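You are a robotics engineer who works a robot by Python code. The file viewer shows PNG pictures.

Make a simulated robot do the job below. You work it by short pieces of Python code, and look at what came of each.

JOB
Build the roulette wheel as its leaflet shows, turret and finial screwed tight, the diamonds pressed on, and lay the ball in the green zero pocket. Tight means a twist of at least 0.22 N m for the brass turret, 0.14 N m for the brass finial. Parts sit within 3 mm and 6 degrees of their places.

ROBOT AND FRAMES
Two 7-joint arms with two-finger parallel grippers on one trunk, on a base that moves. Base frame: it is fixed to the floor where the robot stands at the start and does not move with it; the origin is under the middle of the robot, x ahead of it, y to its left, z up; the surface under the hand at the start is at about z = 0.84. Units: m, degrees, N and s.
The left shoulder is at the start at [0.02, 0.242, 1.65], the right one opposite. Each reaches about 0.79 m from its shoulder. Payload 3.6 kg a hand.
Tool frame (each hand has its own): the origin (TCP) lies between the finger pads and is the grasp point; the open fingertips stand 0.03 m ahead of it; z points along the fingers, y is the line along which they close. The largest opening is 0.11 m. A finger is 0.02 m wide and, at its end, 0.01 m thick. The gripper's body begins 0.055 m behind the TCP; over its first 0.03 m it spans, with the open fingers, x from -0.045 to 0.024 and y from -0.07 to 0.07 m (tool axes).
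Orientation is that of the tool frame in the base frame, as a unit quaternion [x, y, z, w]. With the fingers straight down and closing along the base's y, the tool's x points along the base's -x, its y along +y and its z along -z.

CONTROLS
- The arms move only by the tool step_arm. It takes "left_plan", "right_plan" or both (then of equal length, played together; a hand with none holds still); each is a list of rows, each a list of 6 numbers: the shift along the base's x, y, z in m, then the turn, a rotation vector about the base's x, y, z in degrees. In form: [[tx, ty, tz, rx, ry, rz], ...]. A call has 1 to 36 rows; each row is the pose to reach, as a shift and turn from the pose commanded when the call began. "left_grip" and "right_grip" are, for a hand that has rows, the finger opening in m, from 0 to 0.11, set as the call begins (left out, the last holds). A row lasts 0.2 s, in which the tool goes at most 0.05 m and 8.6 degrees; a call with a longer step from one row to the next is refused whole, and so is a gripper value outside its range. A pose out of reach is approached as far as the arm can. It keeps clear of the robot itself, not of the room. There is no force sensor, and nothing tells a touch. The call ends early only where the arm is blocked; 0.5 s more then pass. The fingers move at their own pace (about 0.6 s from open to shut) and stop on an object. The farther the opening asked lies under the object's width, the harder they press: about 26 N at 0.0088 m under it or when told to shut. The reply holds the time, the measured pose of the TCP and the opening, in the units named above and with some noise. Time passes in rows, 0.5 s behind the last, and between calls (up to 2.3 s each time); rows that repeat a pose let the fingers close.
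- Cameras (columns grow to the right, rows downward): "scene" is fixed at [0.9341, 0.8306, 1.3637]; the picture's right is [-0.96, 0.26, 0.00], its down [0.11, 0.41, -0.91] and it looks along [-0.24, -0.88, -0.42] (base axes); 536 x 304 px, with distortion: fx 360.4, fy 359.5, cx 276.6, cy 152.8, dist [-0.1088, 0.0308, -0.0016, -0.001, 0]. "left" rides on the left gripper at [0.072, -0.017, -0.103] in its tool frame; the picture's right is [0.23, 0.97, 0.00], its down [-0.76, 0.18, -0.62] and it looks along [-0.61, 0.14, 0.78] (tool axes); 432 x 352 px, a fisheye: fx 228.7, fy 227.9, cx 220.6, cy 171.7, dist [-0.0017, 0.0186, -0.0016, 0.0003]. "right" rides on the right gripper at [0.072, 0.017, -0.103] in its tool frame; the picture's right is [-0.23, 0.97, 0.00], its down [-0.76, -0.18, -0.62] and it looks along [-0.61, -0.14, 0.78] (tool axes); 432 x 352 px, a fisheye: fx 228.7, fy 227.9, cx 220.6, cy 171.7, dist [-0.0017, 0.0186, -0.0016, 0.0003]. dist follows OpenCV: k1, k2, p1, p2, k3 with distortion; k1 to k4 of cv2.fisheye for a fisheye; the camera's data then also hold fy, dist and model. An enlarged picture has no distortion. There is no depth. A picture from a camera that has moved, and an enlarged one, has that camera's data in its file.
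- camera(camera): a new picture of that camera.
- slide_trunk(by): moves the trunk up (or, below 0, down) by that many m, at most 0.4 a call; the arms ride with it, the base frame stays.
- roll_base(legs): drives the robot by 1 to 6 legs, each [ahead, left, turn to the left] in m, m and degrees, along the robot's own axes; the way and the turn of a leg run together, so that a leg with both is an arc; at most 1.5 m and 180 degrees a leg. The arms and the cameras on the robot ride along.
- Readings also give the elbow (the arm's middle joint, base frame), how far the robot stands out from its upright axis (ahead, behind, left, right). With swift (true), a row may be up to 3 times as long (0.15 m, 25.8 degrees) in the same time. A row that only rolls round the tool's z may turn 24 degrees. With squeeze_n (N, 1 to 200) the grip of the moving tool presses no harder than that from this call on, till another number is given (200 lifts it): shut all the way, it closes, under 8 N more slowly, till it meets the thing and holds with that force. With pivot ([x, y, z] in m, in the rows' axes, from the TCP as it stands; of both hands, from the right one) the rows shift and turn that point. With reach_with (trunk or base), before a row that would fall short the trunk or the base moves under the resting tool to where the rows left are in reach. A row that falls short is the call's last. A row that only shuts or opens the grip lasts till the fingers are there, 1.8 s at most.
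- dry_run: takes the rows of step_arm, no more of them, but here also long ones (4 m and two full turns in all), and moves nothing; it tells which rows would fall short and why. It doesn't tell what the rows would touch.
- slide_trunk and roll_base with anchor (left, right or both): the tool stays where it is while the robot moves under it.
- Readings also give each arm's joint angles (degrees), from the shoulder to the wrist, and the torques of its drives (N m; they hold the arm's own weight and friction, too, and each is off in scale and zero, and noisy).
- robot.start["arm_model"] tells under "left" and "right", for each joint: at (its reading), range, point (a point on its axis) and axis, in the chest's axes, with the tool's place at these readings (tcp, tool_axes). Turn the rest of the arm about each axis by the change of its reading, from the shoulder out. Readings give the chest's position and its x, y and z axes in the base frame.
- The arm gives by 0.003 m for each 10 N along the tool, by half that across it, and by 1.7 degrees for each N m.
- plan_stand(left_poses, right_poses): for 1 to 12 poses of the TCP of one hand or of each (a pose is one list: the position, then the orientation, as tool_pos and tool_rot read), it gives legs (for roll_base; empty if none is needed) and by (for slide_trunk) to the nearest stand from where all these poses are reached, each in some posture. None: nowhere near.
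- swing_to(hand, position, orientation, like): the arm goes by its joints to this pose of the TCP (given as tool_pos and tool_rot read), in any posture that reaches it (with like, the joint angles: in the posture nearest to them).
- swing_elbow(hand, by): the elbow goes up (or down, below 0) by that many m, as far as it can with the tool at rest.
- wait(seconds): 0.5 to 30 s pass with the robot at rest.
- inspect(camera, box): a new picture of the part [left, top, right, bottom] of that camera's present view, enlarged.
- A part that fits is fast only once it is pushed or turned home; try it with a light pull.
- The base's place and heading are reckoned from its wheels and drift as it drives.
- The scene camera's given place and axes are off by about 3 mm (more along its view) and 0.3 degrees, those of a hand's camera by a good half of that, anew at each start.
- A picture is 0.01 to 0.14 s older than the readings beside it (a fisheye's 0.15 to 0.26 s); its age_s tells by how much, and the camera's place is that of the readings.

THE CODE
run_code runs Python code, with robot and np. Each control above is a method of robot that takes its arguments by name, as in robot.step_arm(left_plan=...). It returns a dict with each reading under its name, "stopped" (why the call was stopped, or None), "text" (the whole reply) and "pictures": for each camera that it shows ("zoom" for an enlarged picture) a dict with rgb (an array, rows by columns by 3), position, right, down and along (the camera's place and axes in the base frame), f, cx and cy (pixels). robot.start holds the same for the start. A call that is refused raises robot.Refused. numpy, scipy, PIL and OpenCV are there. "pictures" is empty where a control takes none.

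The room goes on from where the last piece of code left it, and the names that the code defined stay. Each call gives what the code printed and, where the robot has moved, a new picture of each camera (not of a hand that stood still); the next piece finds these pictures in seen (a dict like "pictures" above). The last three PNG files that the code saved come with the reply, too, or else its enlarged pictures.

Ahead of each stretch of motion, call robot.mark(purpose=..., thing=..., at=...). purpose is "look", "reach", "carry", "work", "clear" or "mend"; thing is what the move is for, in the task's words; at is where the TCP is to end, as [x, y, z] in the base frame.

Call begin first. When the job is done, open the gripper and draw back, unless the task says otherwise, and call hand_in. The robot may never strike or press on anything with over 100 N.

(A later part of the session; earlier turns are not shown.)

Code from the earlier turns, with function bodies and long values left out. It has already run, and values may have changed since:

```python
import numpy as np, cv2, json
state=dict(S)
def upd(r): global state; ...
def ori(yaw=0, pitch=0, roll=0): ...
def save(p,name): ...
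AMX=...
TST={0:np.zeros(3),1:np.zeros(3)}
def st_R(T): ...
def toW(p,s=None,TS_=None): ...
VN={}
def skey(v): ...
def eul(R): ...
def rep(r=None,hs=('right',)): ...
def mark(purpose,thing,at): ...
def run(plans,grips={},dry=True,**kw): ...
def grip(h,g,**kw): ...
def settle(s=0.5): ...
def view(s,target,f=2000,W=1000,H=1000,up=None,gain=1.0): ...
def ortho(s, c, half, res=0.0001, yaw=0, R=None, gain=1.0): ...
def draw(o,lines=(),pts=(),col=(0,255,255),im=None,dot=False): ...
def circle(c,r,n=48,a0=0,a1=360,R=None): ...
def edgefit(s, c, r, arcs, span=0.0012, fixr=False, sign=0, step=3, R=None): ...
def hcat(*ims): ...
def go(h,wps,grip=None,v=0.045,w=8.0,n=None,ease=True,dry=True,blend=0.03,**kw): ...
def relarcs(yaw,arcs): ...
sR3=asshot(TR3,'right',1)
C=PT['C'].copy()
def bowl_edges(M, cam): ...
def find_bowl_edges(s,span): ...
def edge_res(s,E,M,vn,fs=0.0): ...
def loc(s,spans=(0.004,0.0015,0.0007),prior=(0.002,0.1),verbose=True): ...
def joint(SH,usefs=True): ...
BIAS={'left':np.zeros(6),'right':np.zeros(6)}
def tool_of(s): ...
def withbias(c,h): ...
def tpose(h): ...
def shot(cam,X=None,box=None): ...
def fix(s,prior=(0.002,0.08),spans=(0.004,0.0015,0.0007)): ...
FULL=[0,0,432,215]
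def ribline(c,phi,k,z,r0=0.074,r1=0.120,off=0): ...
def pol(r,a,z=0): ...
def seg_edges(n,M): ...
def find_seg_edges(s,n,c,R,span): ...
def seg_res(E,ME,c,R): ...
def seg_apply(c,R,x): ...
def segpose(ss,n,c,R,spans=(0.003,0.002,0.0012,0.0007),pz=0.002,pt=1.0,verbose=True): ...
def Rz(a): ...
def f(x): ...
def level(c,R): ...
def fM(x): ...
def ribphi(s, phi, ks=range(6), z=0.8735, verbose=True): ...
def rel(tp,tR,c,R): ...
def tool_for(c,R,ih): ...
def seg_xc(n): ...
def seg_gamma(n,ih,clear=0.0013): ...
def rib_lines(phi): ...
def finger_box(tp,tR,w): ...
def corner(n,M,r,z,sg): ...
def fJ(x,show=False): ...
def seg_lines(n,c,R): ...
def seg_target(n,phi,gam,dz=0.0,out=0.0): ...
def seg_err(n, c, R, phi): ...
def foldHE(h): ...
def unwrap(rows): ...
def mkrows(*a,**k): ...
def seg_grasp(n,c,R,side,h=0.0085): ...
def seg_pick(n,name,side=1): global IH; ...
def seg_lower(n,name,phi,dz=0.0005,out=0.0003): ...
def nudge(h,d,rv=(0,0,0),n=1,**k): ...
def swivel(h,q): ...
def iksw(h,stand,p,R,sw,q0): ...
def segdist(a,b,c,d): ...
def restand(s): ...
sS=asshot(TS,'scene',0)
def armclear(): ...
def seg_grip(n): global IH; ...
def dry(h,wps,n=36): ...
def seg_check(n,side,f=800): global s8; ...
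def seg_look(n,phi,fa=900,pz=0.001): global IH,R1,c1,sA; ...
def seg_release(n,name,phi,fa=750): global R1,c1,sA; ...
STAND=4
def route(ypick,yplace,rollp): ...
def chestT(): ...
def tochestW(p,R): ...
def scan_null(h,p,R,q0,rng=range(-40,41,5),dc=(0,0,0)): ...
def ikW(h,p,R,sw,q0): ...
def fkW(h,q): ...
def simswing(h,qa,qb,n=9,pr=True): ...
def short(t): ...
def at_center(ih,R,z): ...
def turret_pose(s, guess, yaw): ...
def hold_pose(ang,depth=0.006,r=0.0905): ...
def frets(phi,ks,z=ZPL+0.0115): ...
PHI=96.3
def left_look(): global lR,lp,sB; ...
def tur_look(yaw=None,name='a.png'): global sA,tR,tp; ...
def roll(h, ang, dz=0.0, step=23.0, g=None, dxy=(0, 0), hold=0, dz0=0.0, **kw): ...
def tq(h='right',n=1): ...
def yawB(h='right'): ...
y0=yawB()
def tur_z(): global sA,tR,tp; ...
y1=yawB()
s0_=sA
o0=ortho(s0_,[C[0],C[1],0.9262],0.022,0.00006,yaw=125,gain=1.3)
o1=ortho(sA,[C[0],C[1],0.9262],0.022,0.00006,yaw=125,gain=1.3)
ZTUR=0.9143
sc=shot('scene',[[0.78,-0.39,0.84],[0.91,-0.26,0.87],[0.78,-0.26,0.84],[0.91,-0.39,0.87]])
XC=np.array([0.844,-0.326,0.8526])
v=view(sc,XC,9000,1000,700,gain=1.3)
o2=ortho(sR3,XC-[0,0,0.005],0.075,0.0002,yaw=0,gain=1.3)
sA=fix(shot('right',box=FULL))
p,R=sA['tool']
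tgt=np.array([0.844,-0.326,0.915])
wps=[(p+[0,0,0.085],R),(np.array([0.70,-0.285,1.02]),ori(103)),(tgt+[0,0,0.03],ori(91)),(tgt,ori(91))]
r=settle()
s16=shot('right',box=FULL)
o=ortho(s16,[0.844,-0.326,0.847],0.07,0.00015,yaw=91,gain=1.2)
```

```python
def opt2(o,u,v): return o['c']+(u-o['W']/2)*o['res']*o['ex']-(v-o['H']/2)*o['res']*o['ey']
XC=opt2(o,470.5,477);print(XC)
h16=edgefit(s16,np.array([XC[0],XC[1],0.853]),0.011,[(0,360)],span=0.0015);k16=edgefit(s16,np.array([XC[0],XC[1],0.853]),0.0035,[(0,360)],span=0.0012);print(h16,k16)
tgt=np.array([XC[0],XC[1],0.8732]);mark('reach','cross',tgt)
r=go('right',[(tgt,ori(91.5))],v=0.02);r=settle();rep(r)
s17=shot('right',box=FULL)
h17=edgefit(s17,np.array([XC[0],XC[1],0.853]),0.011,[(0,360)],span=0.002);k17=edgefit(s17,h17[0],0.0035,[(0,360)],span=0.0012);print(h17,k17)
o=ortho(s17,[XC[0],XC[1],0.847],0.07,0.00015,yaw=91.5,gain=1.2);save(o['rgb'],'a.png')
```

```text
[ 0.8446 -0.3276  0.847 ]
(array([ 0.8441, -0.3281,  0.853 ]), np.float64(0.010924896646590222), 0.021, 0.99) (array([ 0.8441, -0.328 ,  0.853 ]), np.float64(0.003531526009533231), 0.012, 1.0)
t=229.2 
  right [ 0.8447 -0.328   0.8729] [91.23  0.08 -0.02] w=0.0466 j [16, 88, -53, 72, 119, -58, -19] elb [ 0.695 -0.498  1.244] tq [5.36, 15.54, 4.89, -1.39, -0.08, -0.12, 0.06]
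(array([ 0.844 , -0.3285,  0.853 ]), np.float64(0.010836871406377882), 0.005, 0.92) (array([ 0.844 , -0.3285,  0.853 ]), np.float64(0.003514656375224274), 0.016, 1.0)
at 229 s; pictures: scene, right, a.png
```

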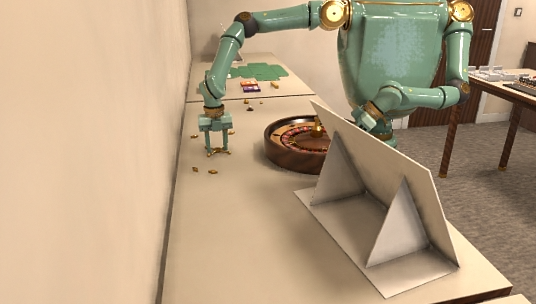

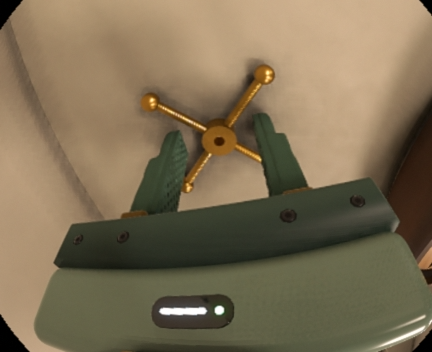

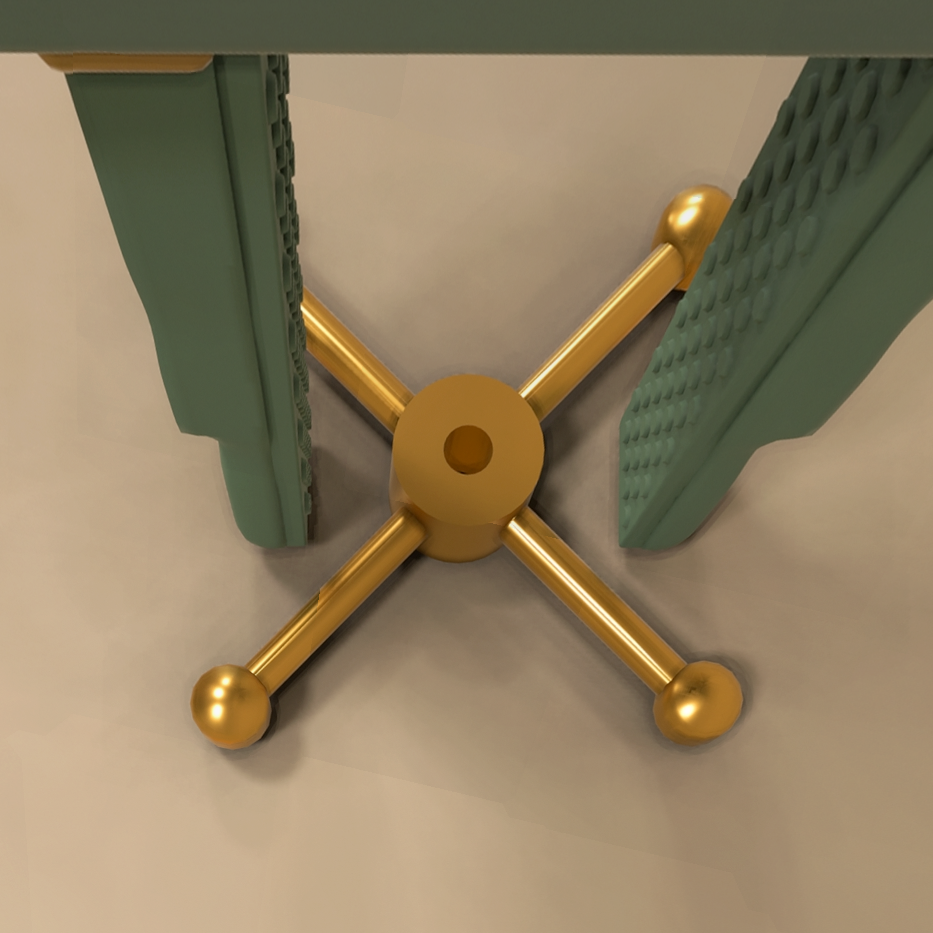

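```python
r=grip('right',0.0,squeeze_n=18);r=settle();rep(r)
s18=shot('right',box=FULL);tp,tR=s18['tool']
h18=edgefit(s18,np.array([tp[0],tp[1],0.853]),0.011,relarcs(91,[(-40,40),(140,220)]),span=0.0015);k18=edgefit(s18,h18[0],0.0035,[(0,360)],span=0.0012);print(h18,k18,tR.inv().apply(k18[0]-tp)*1000)
o=ortho(s18,[tp[0],tp[1],0.847],0.07,0.00015,yaw=eul(tR)[0],gain=1.2);save(o['rgb'],'a.png')
```

```text
t=230.8 
  right [ 0.8447 -0.3275  0.8732] [91.25  0.04  0.01] w=0.0275 j [16, 88, -53, 72, 119, -58, -19] elb [ 0.695 -0.498  1.244] tq [4.85, 14.89, 4.67, -1.32, -0.1, 0.19, 0.1]
(array([ 0.8444, -0.3285,  0.853 ]), np.float64(0.010826571551998215), 0.018, 0.96) (array([ 0.8444, -0.3285,  0.853 ]), np.float64(0.0035211321664493185), 0.011, 1.0) [ 1.0294  0.2921 20.1502]
at 231 s; pictures: scene, right, a.png
```

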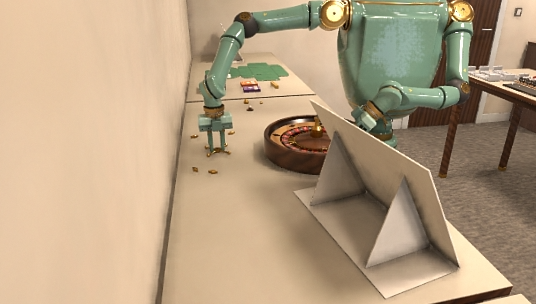

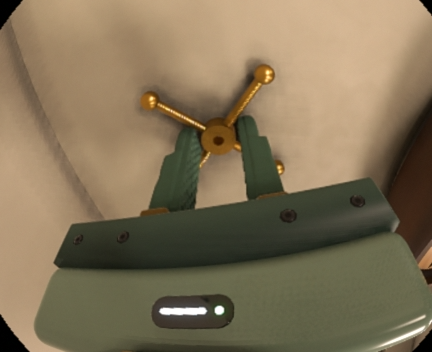

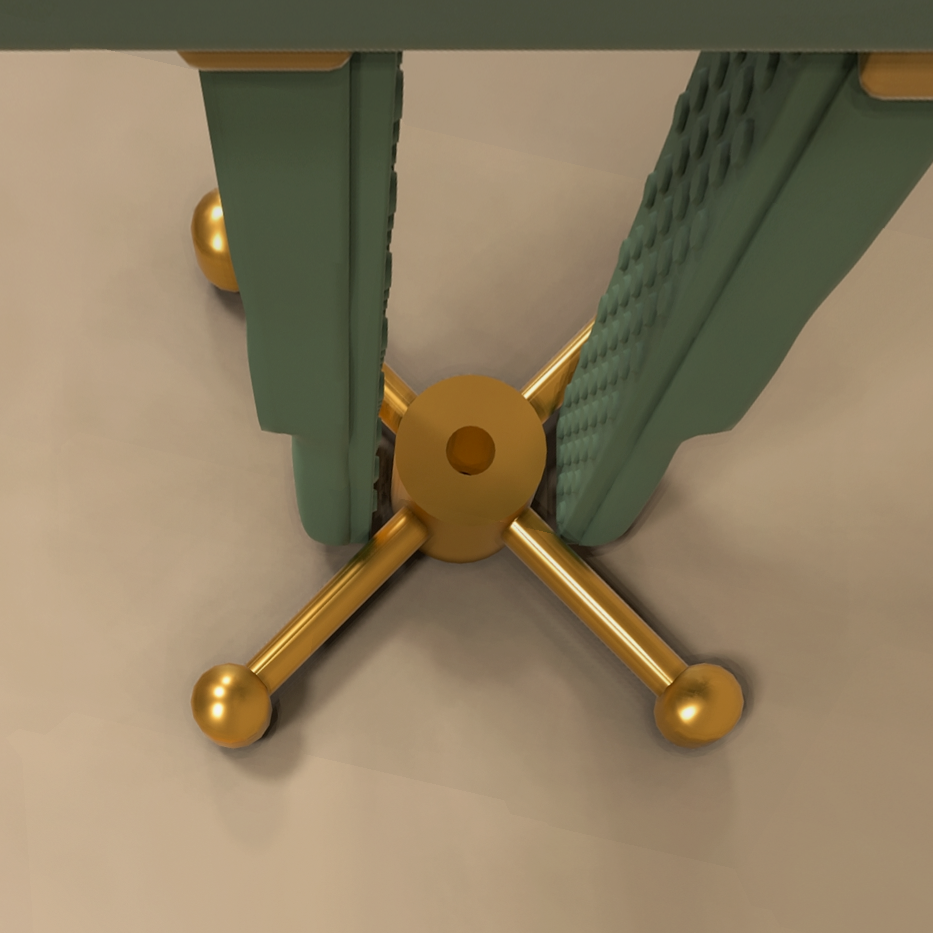

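```python
IHx=np.array([0,0,0.0339]);ZST2=ZTUR+0.0685
hov=np.array([C[0],C[1],ZST2+0.012+IHx[2]]);yawX=PHI+45
qn=np.array(state['right_joint angles']);print(PHI,swivel('right',qn),swivel('right',np.array([9,65,-25,134,97,-115,39.])),swivel('right',np.array([3,58,-14,134,101,-127,-158.])))
p,R=tpose('right')
q1,e=ikW('right',p+[0,0,0.10],R,swivel('right',qn),qn);print(q1.round(),e)
for sw in (swivel('right',np.array([9,65,-25,134,97,-115,39.])),swivel('right',np.array([3,58,-14,134,101,-127,-158.]))):
    q2,e=ikW('right',hov,ori(yawX),sw,np.array([9,65,-25,134,97,-115,20.]));print(q2.round(),e)
    simswing('right',q1,q2)
print(dry('right',[(p+[0,0,0.10],R),(np.array([0.68,-0.28,1.03]),ori(116)),(hov,ori(yawX))]))
```

```text
96.3 120.95993074229084 73.38923788209915 64.44828692599991
[ 26. 101. -57.  83. 126. -66. -15.] 2.1714383835820745e-13
[  19.   71.  -21.  140.  119. -126.   35.] 5.775355568190975e-12
    [ 0.845 -0.328  0.973] tilt 0 yaw 91 [ 0.69 -0.52  1.31]
    [ 0.781 -0.298  0.959] tilt 7 yaw 98 [ 0.69 -0.51  1.3 ]
    [ 0.721 -0.277  0.954] tilt 12 yaw 105 [ 0.7  -0.5   1.28]
    [ 0.668 -0.262  0.957] tilt 15 yaw 112 [ 0.7  -0.5   1.26]
    [ 0.623 -0.253  0.966] tilt 16 yaw 119 [ 0.7  -0.49  1.24]
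    [ 0.586 -0.247  0.978] tilt 15 yaw 126 [ 0.7  -0.48  1.22]
    [ 0.556 -0.243  0.993] tilt 12 yaw 132 [ 0.69 -0.48  1.21]
    [ 0.532 -0.238  1.01 ] tilt 7 yaw 137 [ 0.69 -0.47  1.19]
    [ 0.514 -0.234  1.029] tilt 0 yaw 141 [ 0.68 -0.46  1.17]
[  14.   63.  -12.  140.  126. -141.   43.] 2.9225140596106405e-13
    [ 0.845 -0.328  0.973] tilt 0 yaw 91 [ 0.69 -0.52  1.31]
    [ 0.773 -0.296  0.956] tilt 9 yaw 98 [ 0.7  -0.51  1.29]
    [ 0.707 -0.275  0.95 ] tilt 15 yaw 105 [ 0.7  -0.5   1.27]
    [ 0.651 -0.262  0.954] tilt 19 yaw 113 [ 0.7  -0.49  1.25]
    [ 0.605 -0.255  0.964] tilt 20 yaw 121 [ 0.7  -0.48  1.22]
    [ 0.57  -0.25   0.977] tilt 19 yaw 128 [ 0.69 -0.48  1.2 ]
    [ 0.544 -0.246  0.992] tilt 15 yaw 134 [ 0.68 -0.47  1.18]
    [ 0.526 -0.241  1.009] tilt 8 yaw 139 [ 0.68 -0.47  1.15]
    [ 0.514 -0.234  1.029] tilt 0 yaw 141 [ 0.67 -0.46  1.13]
every row is in reach
at 231 s; pictures: scene
```

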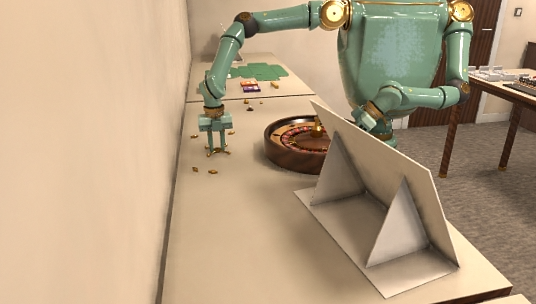

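```python
mark('carry','cross',hov-[0,0,0.031])
mid=np.array([0.74,-0.297,1.00])
r=go('right',[(p+[0,0,0.06],R),(mid,ori(108))],v=0.04);rep(r);print(swivel('right',np.array(state['right_joint angles'])))
save(view(shot('right',box=FULL),tpose('right')[0]+[0,0,-0.025],1200,700,700,gain=1.2)['rgb'],'a.png')
```

```text
t=232.7 
  right [ 0.7396 -0.2966  1.0014] [107.96  -0.03  -0.23] w=0.0275 j [19, 110, -49, 109, 116, -62, -9] elb [ 0.68  -0.525  1.363] tq [4.57, 12.42, 5.63, -1.6, -0.04, -0.12, 0.02]
123.16857108886022
at 233 s; pictures: scene, right, a.png
```

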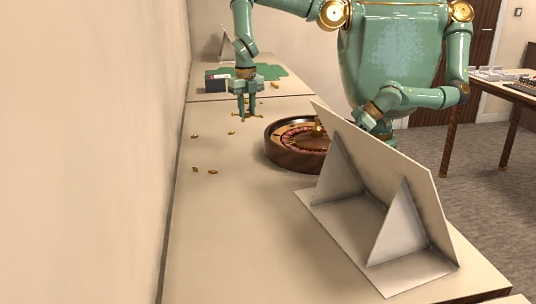

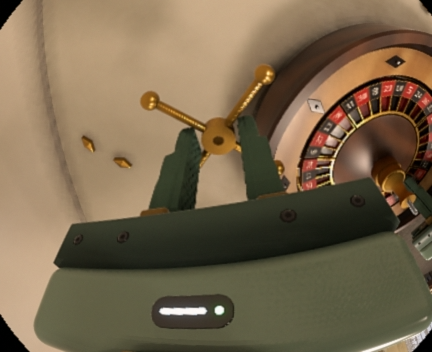

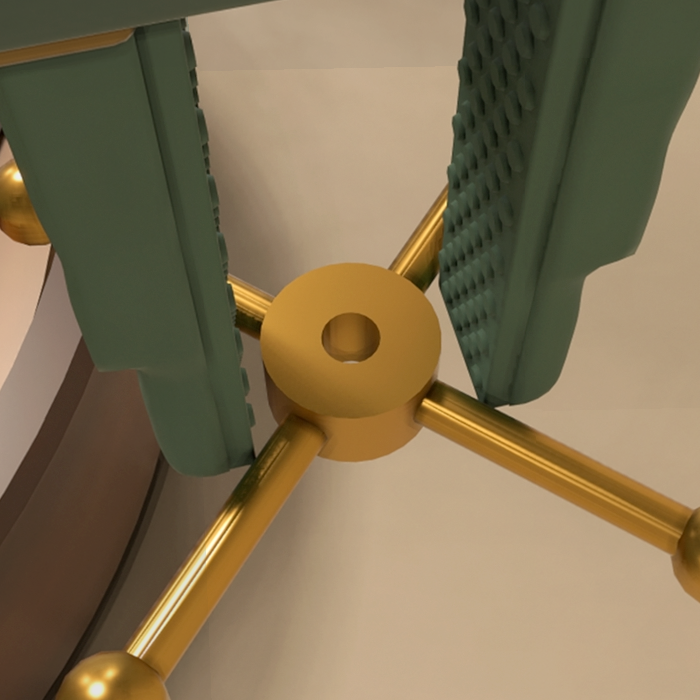

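```python
s19=shot('right',box=FULL)
def toolview(s,z=0.0279,half=0.06,res=0.00015,gain=1.2):
    tp,tR=s['tool'];return ortho(s,tp+tR.apply([0,0,z]),half,res,R=(tR.apply([0,-1,0]),tR.apply([-1,0,0])),gain=gain)
a=toolview(s18);b=toolview(s19);save(hcat(a['rgb'],b['rgb']),'a.png')
sc=shot('scene',[mid+[-0.07,-0.07,-0.06],mid+[0.07,0.07,0.02],mid+[0.07,-0.07,0.02],mid+[-0.07,0.07,-0.06]]);VN[skey(sc)]=VN[skey(sS)]
save(view(sc,mid-[0,0,0.025],9000,1200,700,gain=1.3)['rgb'],'b.png');print(state['right_gripper_width'])
```

```text
0.0275
at 233 s; pictures: a.png, b.png
```

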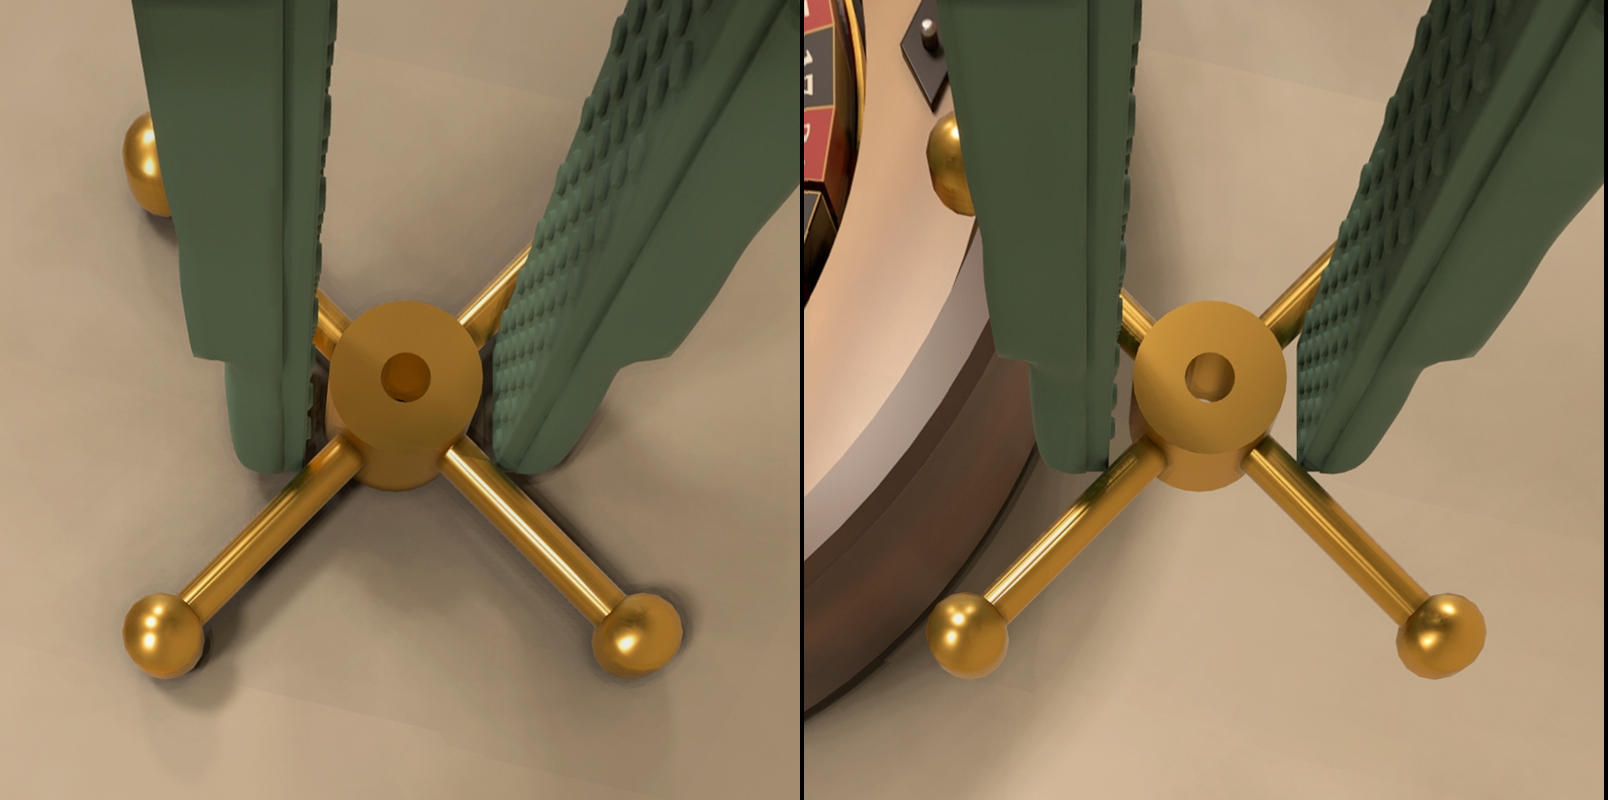

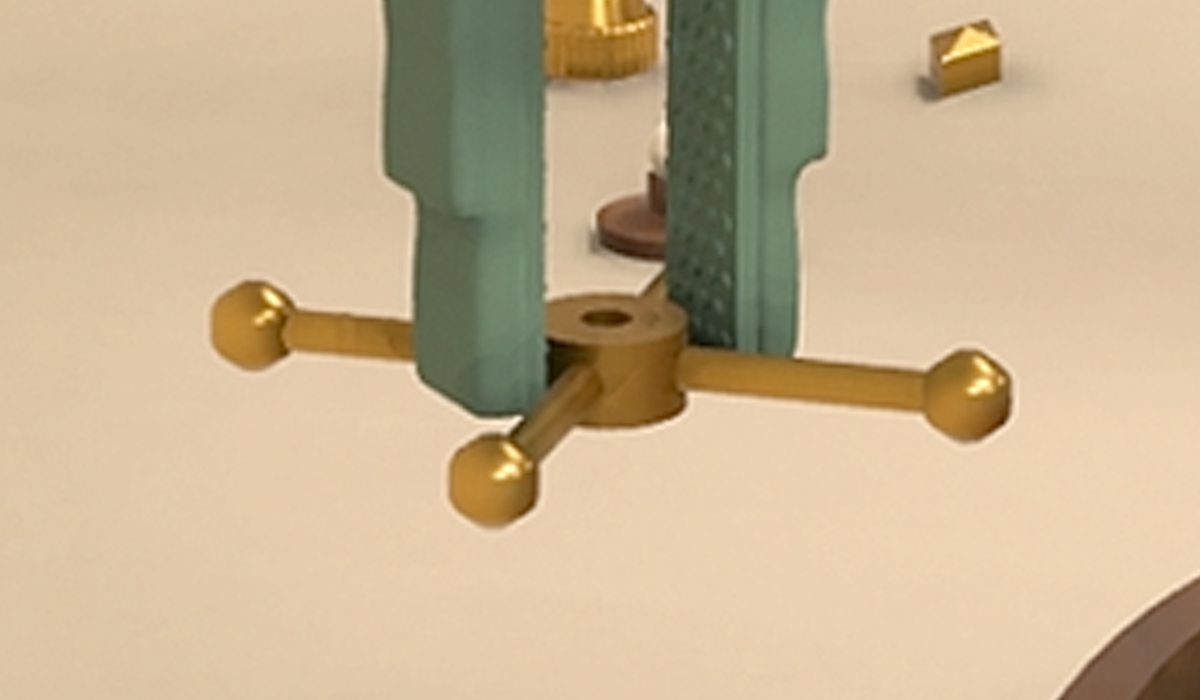

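```python
qn=np.array(state['right_joint angles']);p,R=tpose('right')
for sw in (90,80,70):
    q,e=ikW('right',p,R,sw,qn);print(sw,q.round(),round(e,3),fkW('right',q)[2][3].round(3))
q,e=ikW('right',p,R,78,qn);dz=fkW('right',q)[2][3][2]-toW(state['right_elbow'])[2];print(dz)
r=upd(robot.swing_elbow(hand='right',by=float(dz)));rep(r);print(swivel('right',np.array(state['right_joint angles'])))
r=go('right',[(np.array([0.64,-0.268,1.03]),ori(123)),(hov,ori(yawX))],v=0.04);r=settle();rep(r);print(swivel('right',np.array(state['right_joint angles'])))
sA=fix(shot('right',box=FULL));tp,tR=sA['tool']
sc=shot('scene',[[*C[:2],0.95],[*C[:2],1.02]]);VN[skey(sc)]=VN[skey(sS)]
save(hcat(view(sA,tp+tR.apply([0,0,0.04]),1500,700,700,gain=1.2)['rgb'],view(sc,[*C[:2],0.985],9000,700,700,gain=1.3)['rgb']),'a.png')
```

```text
90 [ 111.  106. -117.  109.  111.  -97.    4.] 0.0 [ 0.675 -0.574  1.243]
80 [ 132.  110. -131.  109.  111. -108.    8.] 0.0 [ 0.667 -0.577  1.204]
70 [ 146.  116. -138.  109.  112. -120.   12.] 0.0 [ 0.657 -0.573  1.166]
-0.16660382814713892
t=235.6 
  right [ 0.7403 -0.2971  1.0006] [108.06   0.04  -0.17] w=0.0274 j [135, 111, -134, 109, 110, -109, 8] elb [ 0.669 -0.578  1.2  ] tq [3.05, -7.93, 7.11, 1.74, -0.17, -0.01, 0.06]
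78.58364423972775
t=238.4 
  right [ 0.5123 -0.2333  1.0292] [141.32   0.22   0.41] w=0.0274 j [112, 81, -121, 140, 110, -94, 24] elb [ 0.699 -0.446  1.278] tq [7.66, -2.8, 5.28, 0.55, -0.13, -0.09, 0.07]
97.12541440088155
loc right n [109, 106, 48] med 0.36 in 1.00 dW [-0.0784  1.1612 -0.2066] rot [-0.04 -0.04  0.07]
  tool [ 0.5122 -0.2323  1.0289] [141.39   0.16   0.41]
at 238 s; pictures: scene, right, a.png
```

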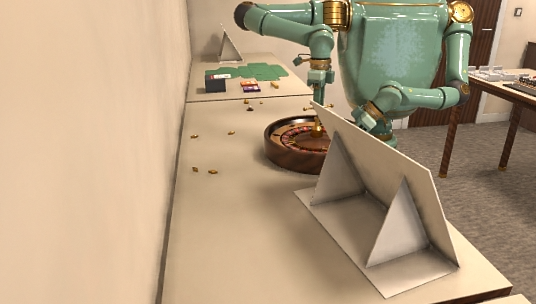

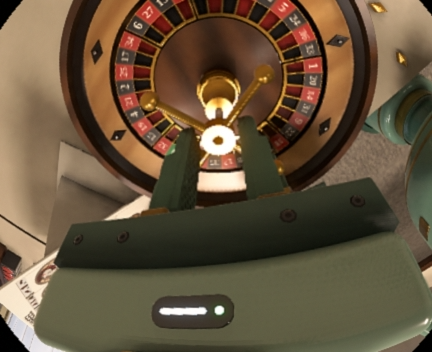

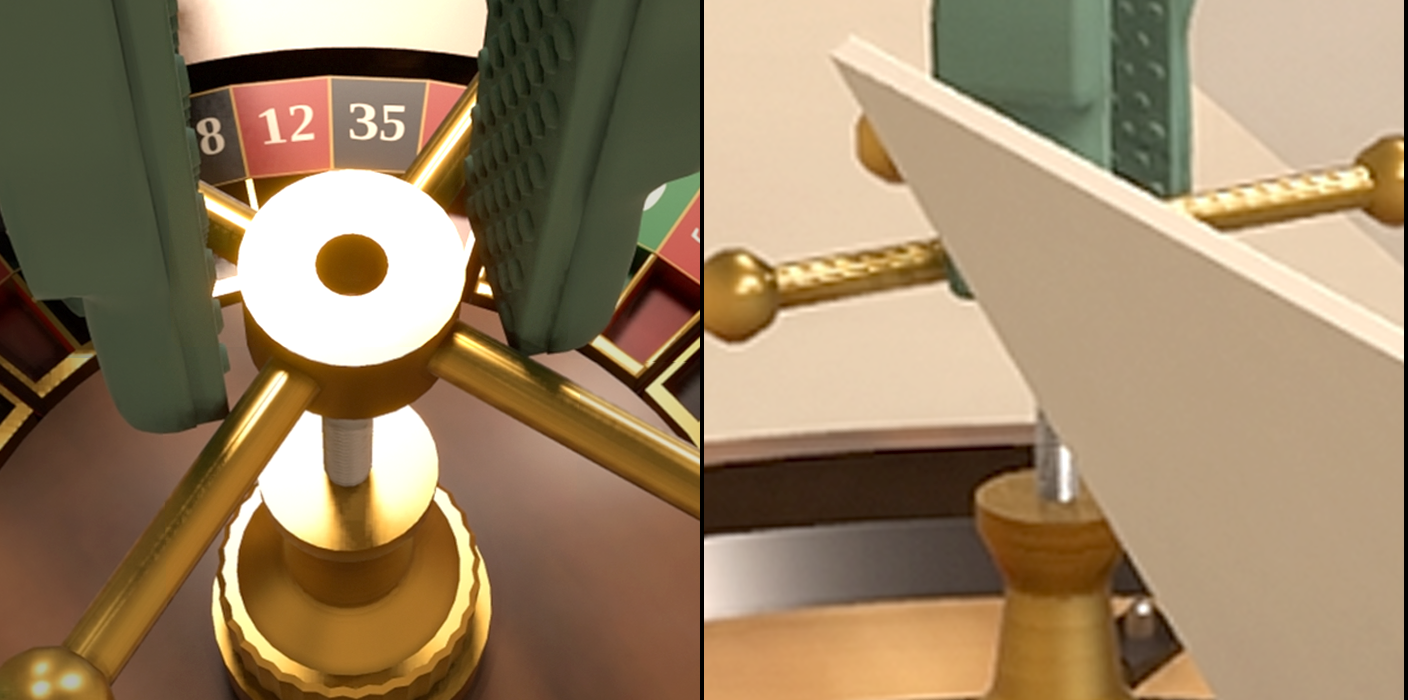

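```python
def cross_meas(s):
    tp,tR=s['tool'];yaw=eul(tR)[0]
    k=edgefit(s,tp+tR.apply([0,0,0.0219]),0.00357,[(0,360)],span=0.0012);print('hole',k,tR.inv().apply(k[0]-tp)*1000)
    try:
        f=edgefit(s,np.array([C[0],C[1],ZTUR+0.0493]),0.01104,relarcs(yaw,[(70,130),(230,300)]),span=0.0012,fixr=True);print('flat',f,(f[0]-C)[:2]*1000)
    except Exception as e: print(e)
    u=tp+tR.apply(IHx);print('underside',u,'off',(u-C)[:2]*1000,'over stud top %.1f, over flat %.1f'%((u[2]-ZST2)*1000,(u[2]-ZTUR-0.0493)*1000))
    v=view(s,tp+tR.apply([0,0,0.045]),2400,900,900,gain=1.0)
    im=draw(v,[circle(np.array([C[0],C[1],ZTUR+0.0493]),0.01104,60),circle(np.array([C[0],C[1],ZTUR+0.0493]),0.003,30),circle(u,0.011,60)],[],(0,255,255))
    save(im,'a.png')
cross_meas(sA)
```

```text
hole (array([ 0.5121, -0.2324,  1.007 ]), np.float64(0.003506070157568465), 0.02, 1.0) [ 0.0447  0.0078 21.8999]
flat (array([ 0.5133, -0.2346,  0.9636]), 0.01104, 0.021, 0.91) [-0.4648 -0.2675]
underside [ 0.512  -0.2324  0.995 ] off [-1.7006  1.9668] over stud top 12.2, over flat 31.4
at 238 s; pictures: a.png
```

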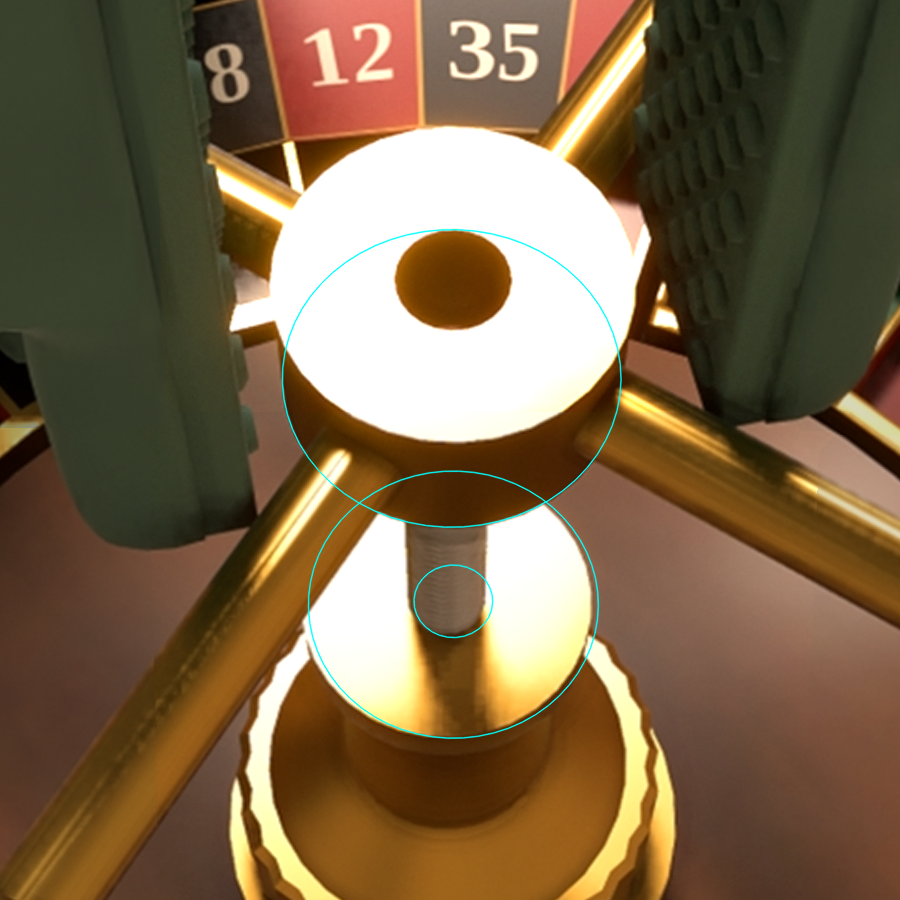

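```python
CS=C[:2]+np.array([-0.00045,-0.00027])
def at_axis(ih,R,z): off=R.apply(ih);return np.array([CS[0]-off[0],CS[1]-off[1],z-off[2]])
R=ori(yawX);r=go('right',[(at_axis(IHx,R,ZST2+0.002),R)],v=0.01);r=settle();rep(r)
sA=fix(shot('right',box=FULL));cross_meas(sA)
```

```text
t=239.7 
  right [ 0.5145 -0.2338  1.019 ] [141.49  -0.11  -0.2 ] w=0.0274 j [110, 81, -122, 140, 107, -93, 24] elb [ 0.7   -0.446  1.277] tq [7.33, -2.24, 5.5, 0.94, -0.12, -0.07, 0.09]
loc right n [108, 100, 48] med 0.39 in 1.00 dW [-1.3103  0.1579  0.0253] rot [-0.14 -0.06  0.04]
  tool [ 0.5134 -0.2349  1.0191] [141.46  -0.19  -0.13]
hole (array([ 0.5135, -0.235 ,  0.9972]), np.float64(0.0035003149555805713), 0.018, 1.0) [ 0.0484  0.0072 21.9001]
flat (array([ 0.5132, -0.2346,  0.9636]), 0.01104, 0.073, 0.71) [-0.4958 -0.2058]
underside [ 0.5135 -0.2349  0.9852] off [-0.2044 -0.5725] over stud top 2.4, over flat 21.6
at 240 s; pictures: scene, right, a.png
```

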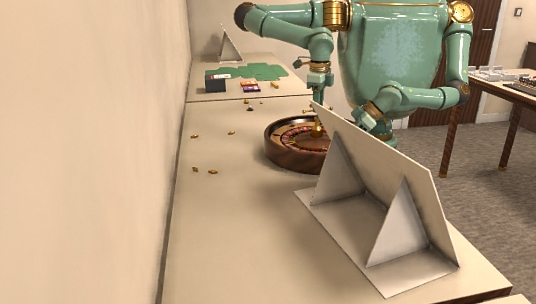

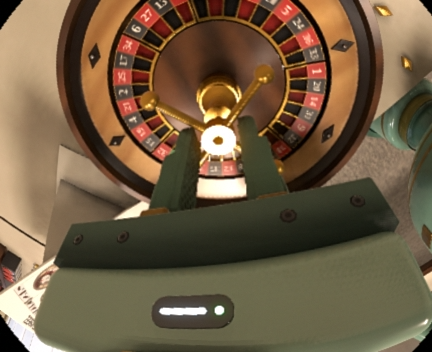

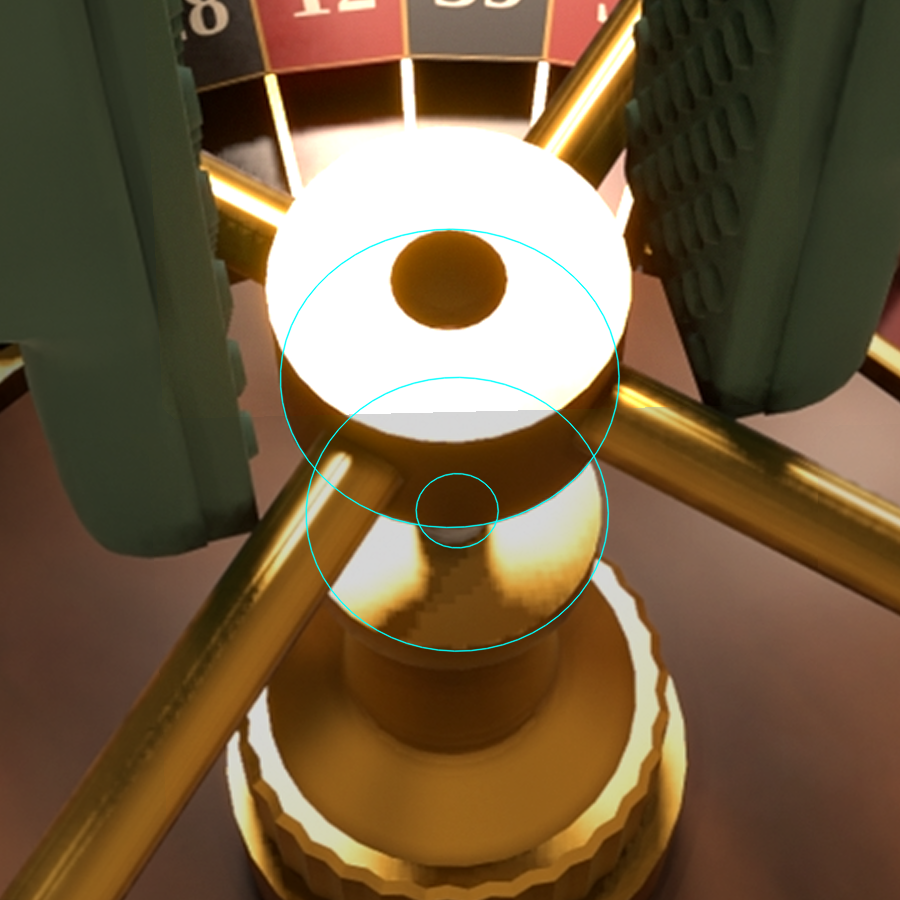

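```python
d=st_R(TST[STAND]).T@np.array([-0.00025,0.0003,0])
r=run({'right':[[d[0],d[1],-0.001,0,0,0],[d[0],d[1],-0.0035,0,0,0],[d[0],d[1],-0.006,0,0,0]]},dry=False);r=settle();rep(r)
sA=fix(shot('right',box=FULL));cross_meas(sA)
```

```text
t=241.1 
  right [ 0.5128 -0.2349  1.013 ] [141.4   -0.25  -0.12] w=0.0274 j [109, 80, -122, 140, 105, -92, 24] elb [ 0.701 -0.446  1.277] tq [7.71, -1.87, 5.42, 1.0, -0.11, -0.09, 0.06]
loc right n [109, 105, 48] med 0.40 in 1.00 dW [-0.265   0.0445 -0.926 ] rot [-0.1  -0.    0.09]
  tool [ 0.5137 -0.235   1.0122] [141.46  -0.18  -0.11]
hole (array([ 0.5138, -0.235 ,  0.9903]), np.float64(0.003492195943198344), 0.018, 1.0) [ 0.0344  0.0238 21.9001]
flat (array([ 0.5132, -0.2346,  0.9636]), 0.01104, 0.163, 0.53) [-0.4729 -0.1943]
underside [ 0.5138 -0.235   0.9783] off [ 0.0908 -0.6244] over stud top -4.5, over flat 14.7
at 241 s; pictures: scene, right, a.png
```

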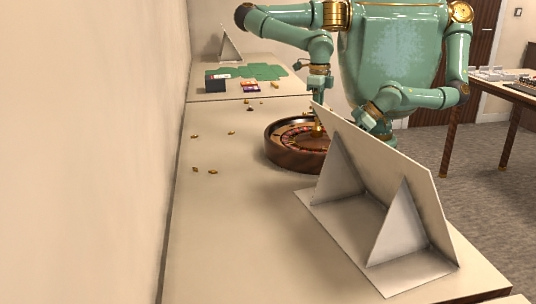

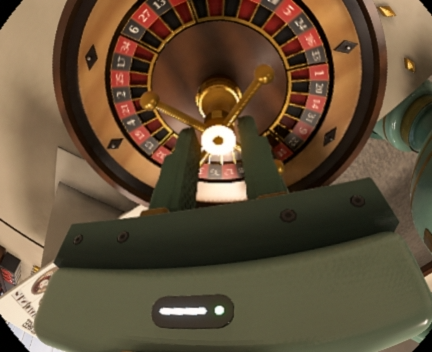

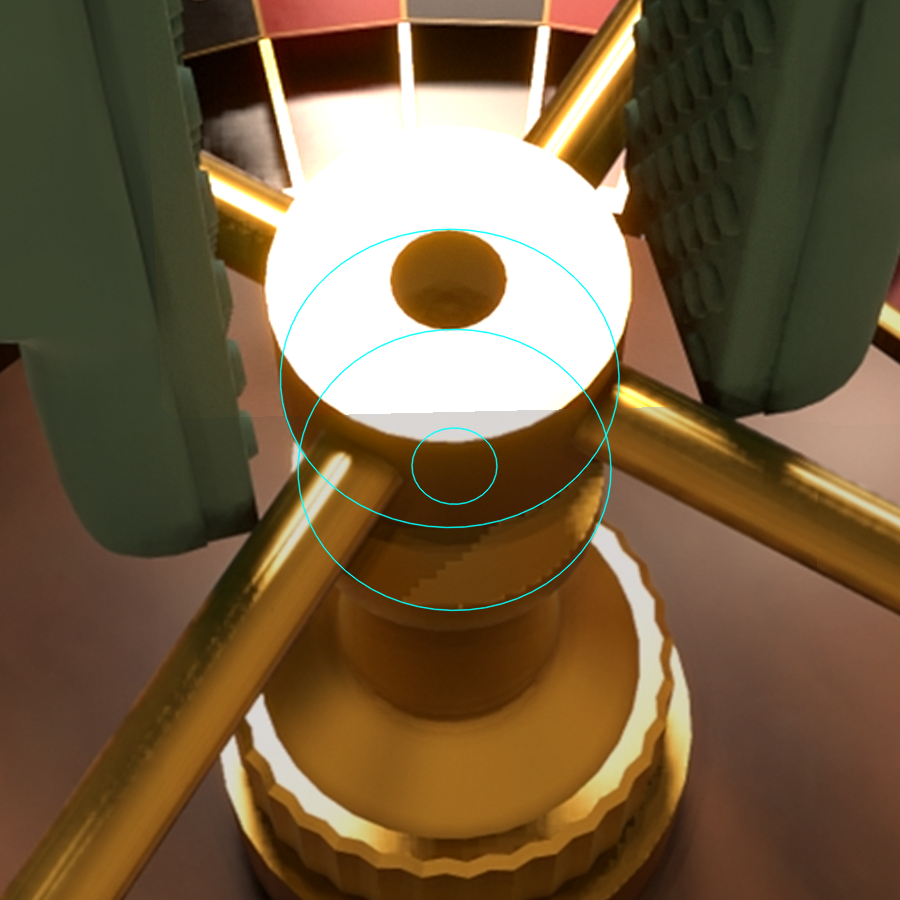

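```python
r=nudge('right',[-0.0003,0.0002,-0.0155],n=4);r=settle();rep(r)
sA=fix(shot('right',box=FULL));cross_meas(sA)
sc=shot('scene',[[*C[:2],0.93],[*C[:2],1.0]]);VN[skey(sc)]=VN[skey(sS)]
save(view(sc,[*C[:2],0.965],11000,900,700,gain=1.3)['rgb'],'b.png')
```

```text
t=242.7 
  right [ 0.5144 -0.2359  0.9963] [141.57  -0.16  -0.03] w=0.0274 j [106, 80, -123, 138, 101, -89, 23] elb [ 0.699 -0.439  1.272] tq [7.38, -1.13, 5.07, 0.84, -0.29, -0.18, 0.09]
loc right n [114, 102, 48] med 0.42 in 1.00 dW [-1.3539  1.4303  0.4824] rot [-0.06 -0.02  0.01]
  tool [ 0.5134 -0.2344  0.9977] [141.49  -0.14  -0.07]
hole (array([ 0.5135, -0.2345,  0.9758]), np.float64(0.003493263519923241), 0.083, 0.57) [ 0.0831  0.038  21.9002]
flat (array([ 0.5131, -0.2341,  0.9636]), 0.01104, 0.255, 0.45) [-0.6377  0.3074]
underside [ 0.5135 -0.2344  0.9638] off [-0.2473 -0.0703] over stud top -19.0, over flat 0.2
at 243 s; pictures: scene, right, a.png, b.png
```

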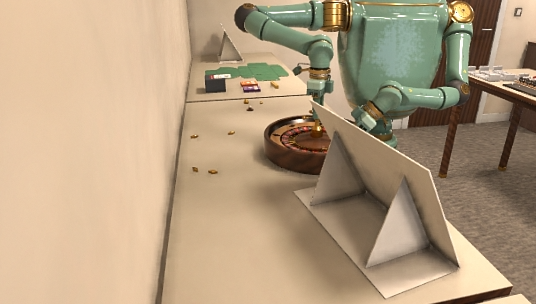

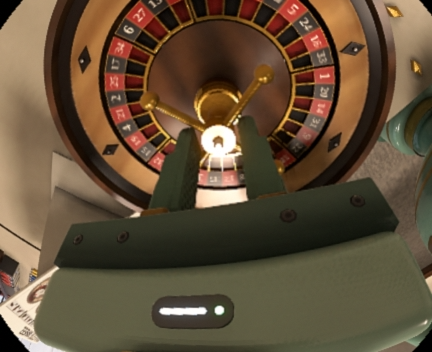

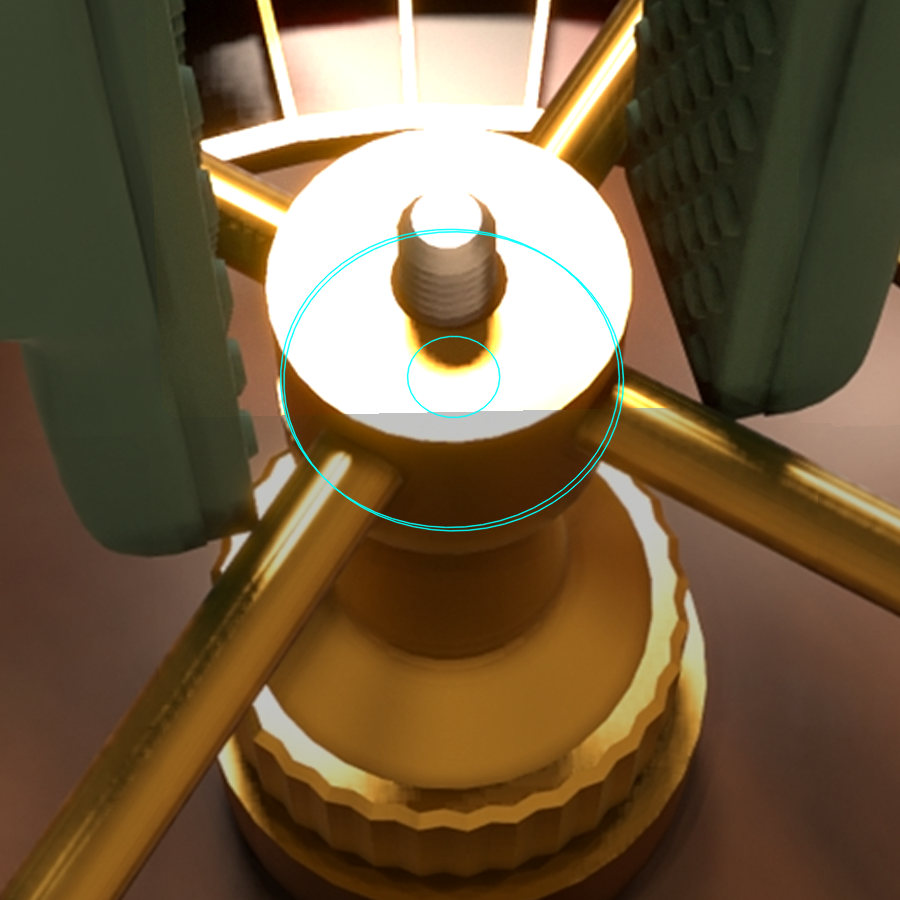

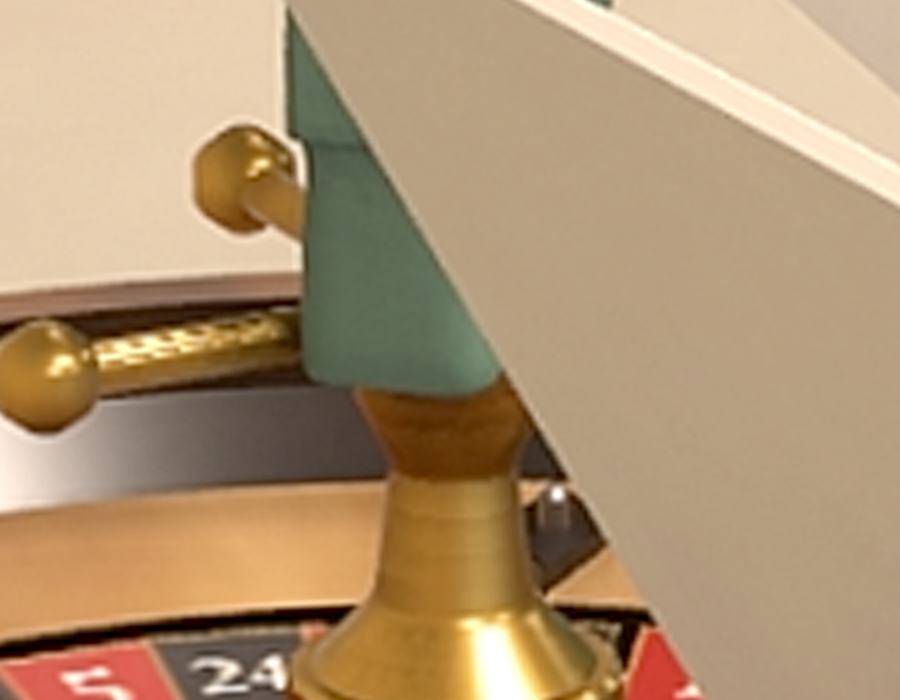

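```python
print(AMX['right']['rg'].tolist())
FN=np.array([0.642,-0.858,0.865])
sc=shot('scene',[FN+[-0.1,0,-0.03],FN+[0.04,0.13,0.03],FN+[0.04,0.13,-0.03],FN+[-0.1,0,0.03]]);VN[skey(sc)]=VN[skey(sS)]
save(view(sc,FN+[-0.02,0.03,-0.012],14000,1300,800,gain=1.3)['rgb'],'a.png')
for yaw in (180,230,270,310):
  for sw in (-30,0,30,60,90):
    q,e=ikW('right',np.array([FN[0],FN[1],0.915]),ori(yaw),sw,np.array([-40,50,-10,80,60,-100,-100.]));print(yaw,sw,q.round(),round(e,2),fkW('right',q)[2][3].round(3))
```

```text
[[-66.0, 170.0], [-23.0, 147.0], [-147.0, 147.0], [2.0, 144.0], [-164.0, 164.0], [-164.0, 164.0], [-172.0, 172.0]]
180 -30 [ -28.   16.  131.   78.   72. -142. -171.] 0.02 [ 0.455 -0.649  1.033]
180 0 [ -28.   16.  131.   78.   72. -142. -171.] 0.01 [ 0.455 -0.649  1.033]
180 30 [ -37.   10.  118.   78.   82. -133. -166.] 0.0 [ 0.42  -0.68   1.053]
180 60 [ -54.    4.   96.   78.   94. -112. -166.] 0.0 [ 0.383 -0.728  1.113]
180 90 [ -65.    5.   83.   78.  101.  -97. -167.] 0.0 [ 0.379 -0.75   1.16 ]
230 -30 [ -65.   78.  -83.   77.   67.   74. -171.] 1.76 [ 0.662 -0.601  1.236]
230 0 [ -65.   78.  -83.   77.   67.   74. -171.] 1.76 [ 0.662 -0.601  1.236]
230 30 [ -65.   78.  -83.   77.   67.   74. -171.] 1.76 [ 0.662 -0.601  1.236]
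230 60 [ -65.   78.  -83.   77.   67.   74. -171.] 1.76 [ 0.662 -0.601  1.236]
230 90 [ -65.   78.  -83.   77.   67.   74. -171.] 1.76 [ 0.662 -0.601  1.236]
270 -30 [ -65.   64.  -67.   40.   32.   70. -171.] 89.56 [ 0.618 -0.657  1.203]
270 0 [ -65.   64.  -67.   40.   32.   70. -171.] 89.56 [ 0.618 -0.657  1.203]
270 30 [ -65.   64.  -67.   40.   33.   70. -171.] 89.56 [ 0.618 -0.657  1.203]
270 60 [ -65.   64.  -67.   40.   32.   70. -171.] 89.56 [ 0.618 -0.657  1.203]
270 90 [ -65.   64.  -67.   40.   32.   70. -171.] 89.56 [ 0.618 -0.657  1.203]
310 -30 [ -17.   73. -146.   78.  -49.  -91.  -23.] 0.01 [ 0.66  -0.579  1.18 ]
310 0 [ -17.   73. -146.   78.  -49.  -91.  -23.] 0.01 [ 0.66  -0.579  1.18 ]
310 30 [ -17.   73. -146.   78.  -49.  -91.  -23.] 0.02 [ 0.66  -0.579  1.18 ]
310 60 [ -17.   73. -146.   78.  -49.  -91.  -23.] 0.02 [ 0.66  -0.579  1.18 ]
310 90 [-65.  79. -83.  78. -71. -74. -30.] 0.01 [ 0.663 -0.601  1.236]
at 243 s; pictures: a.png
```

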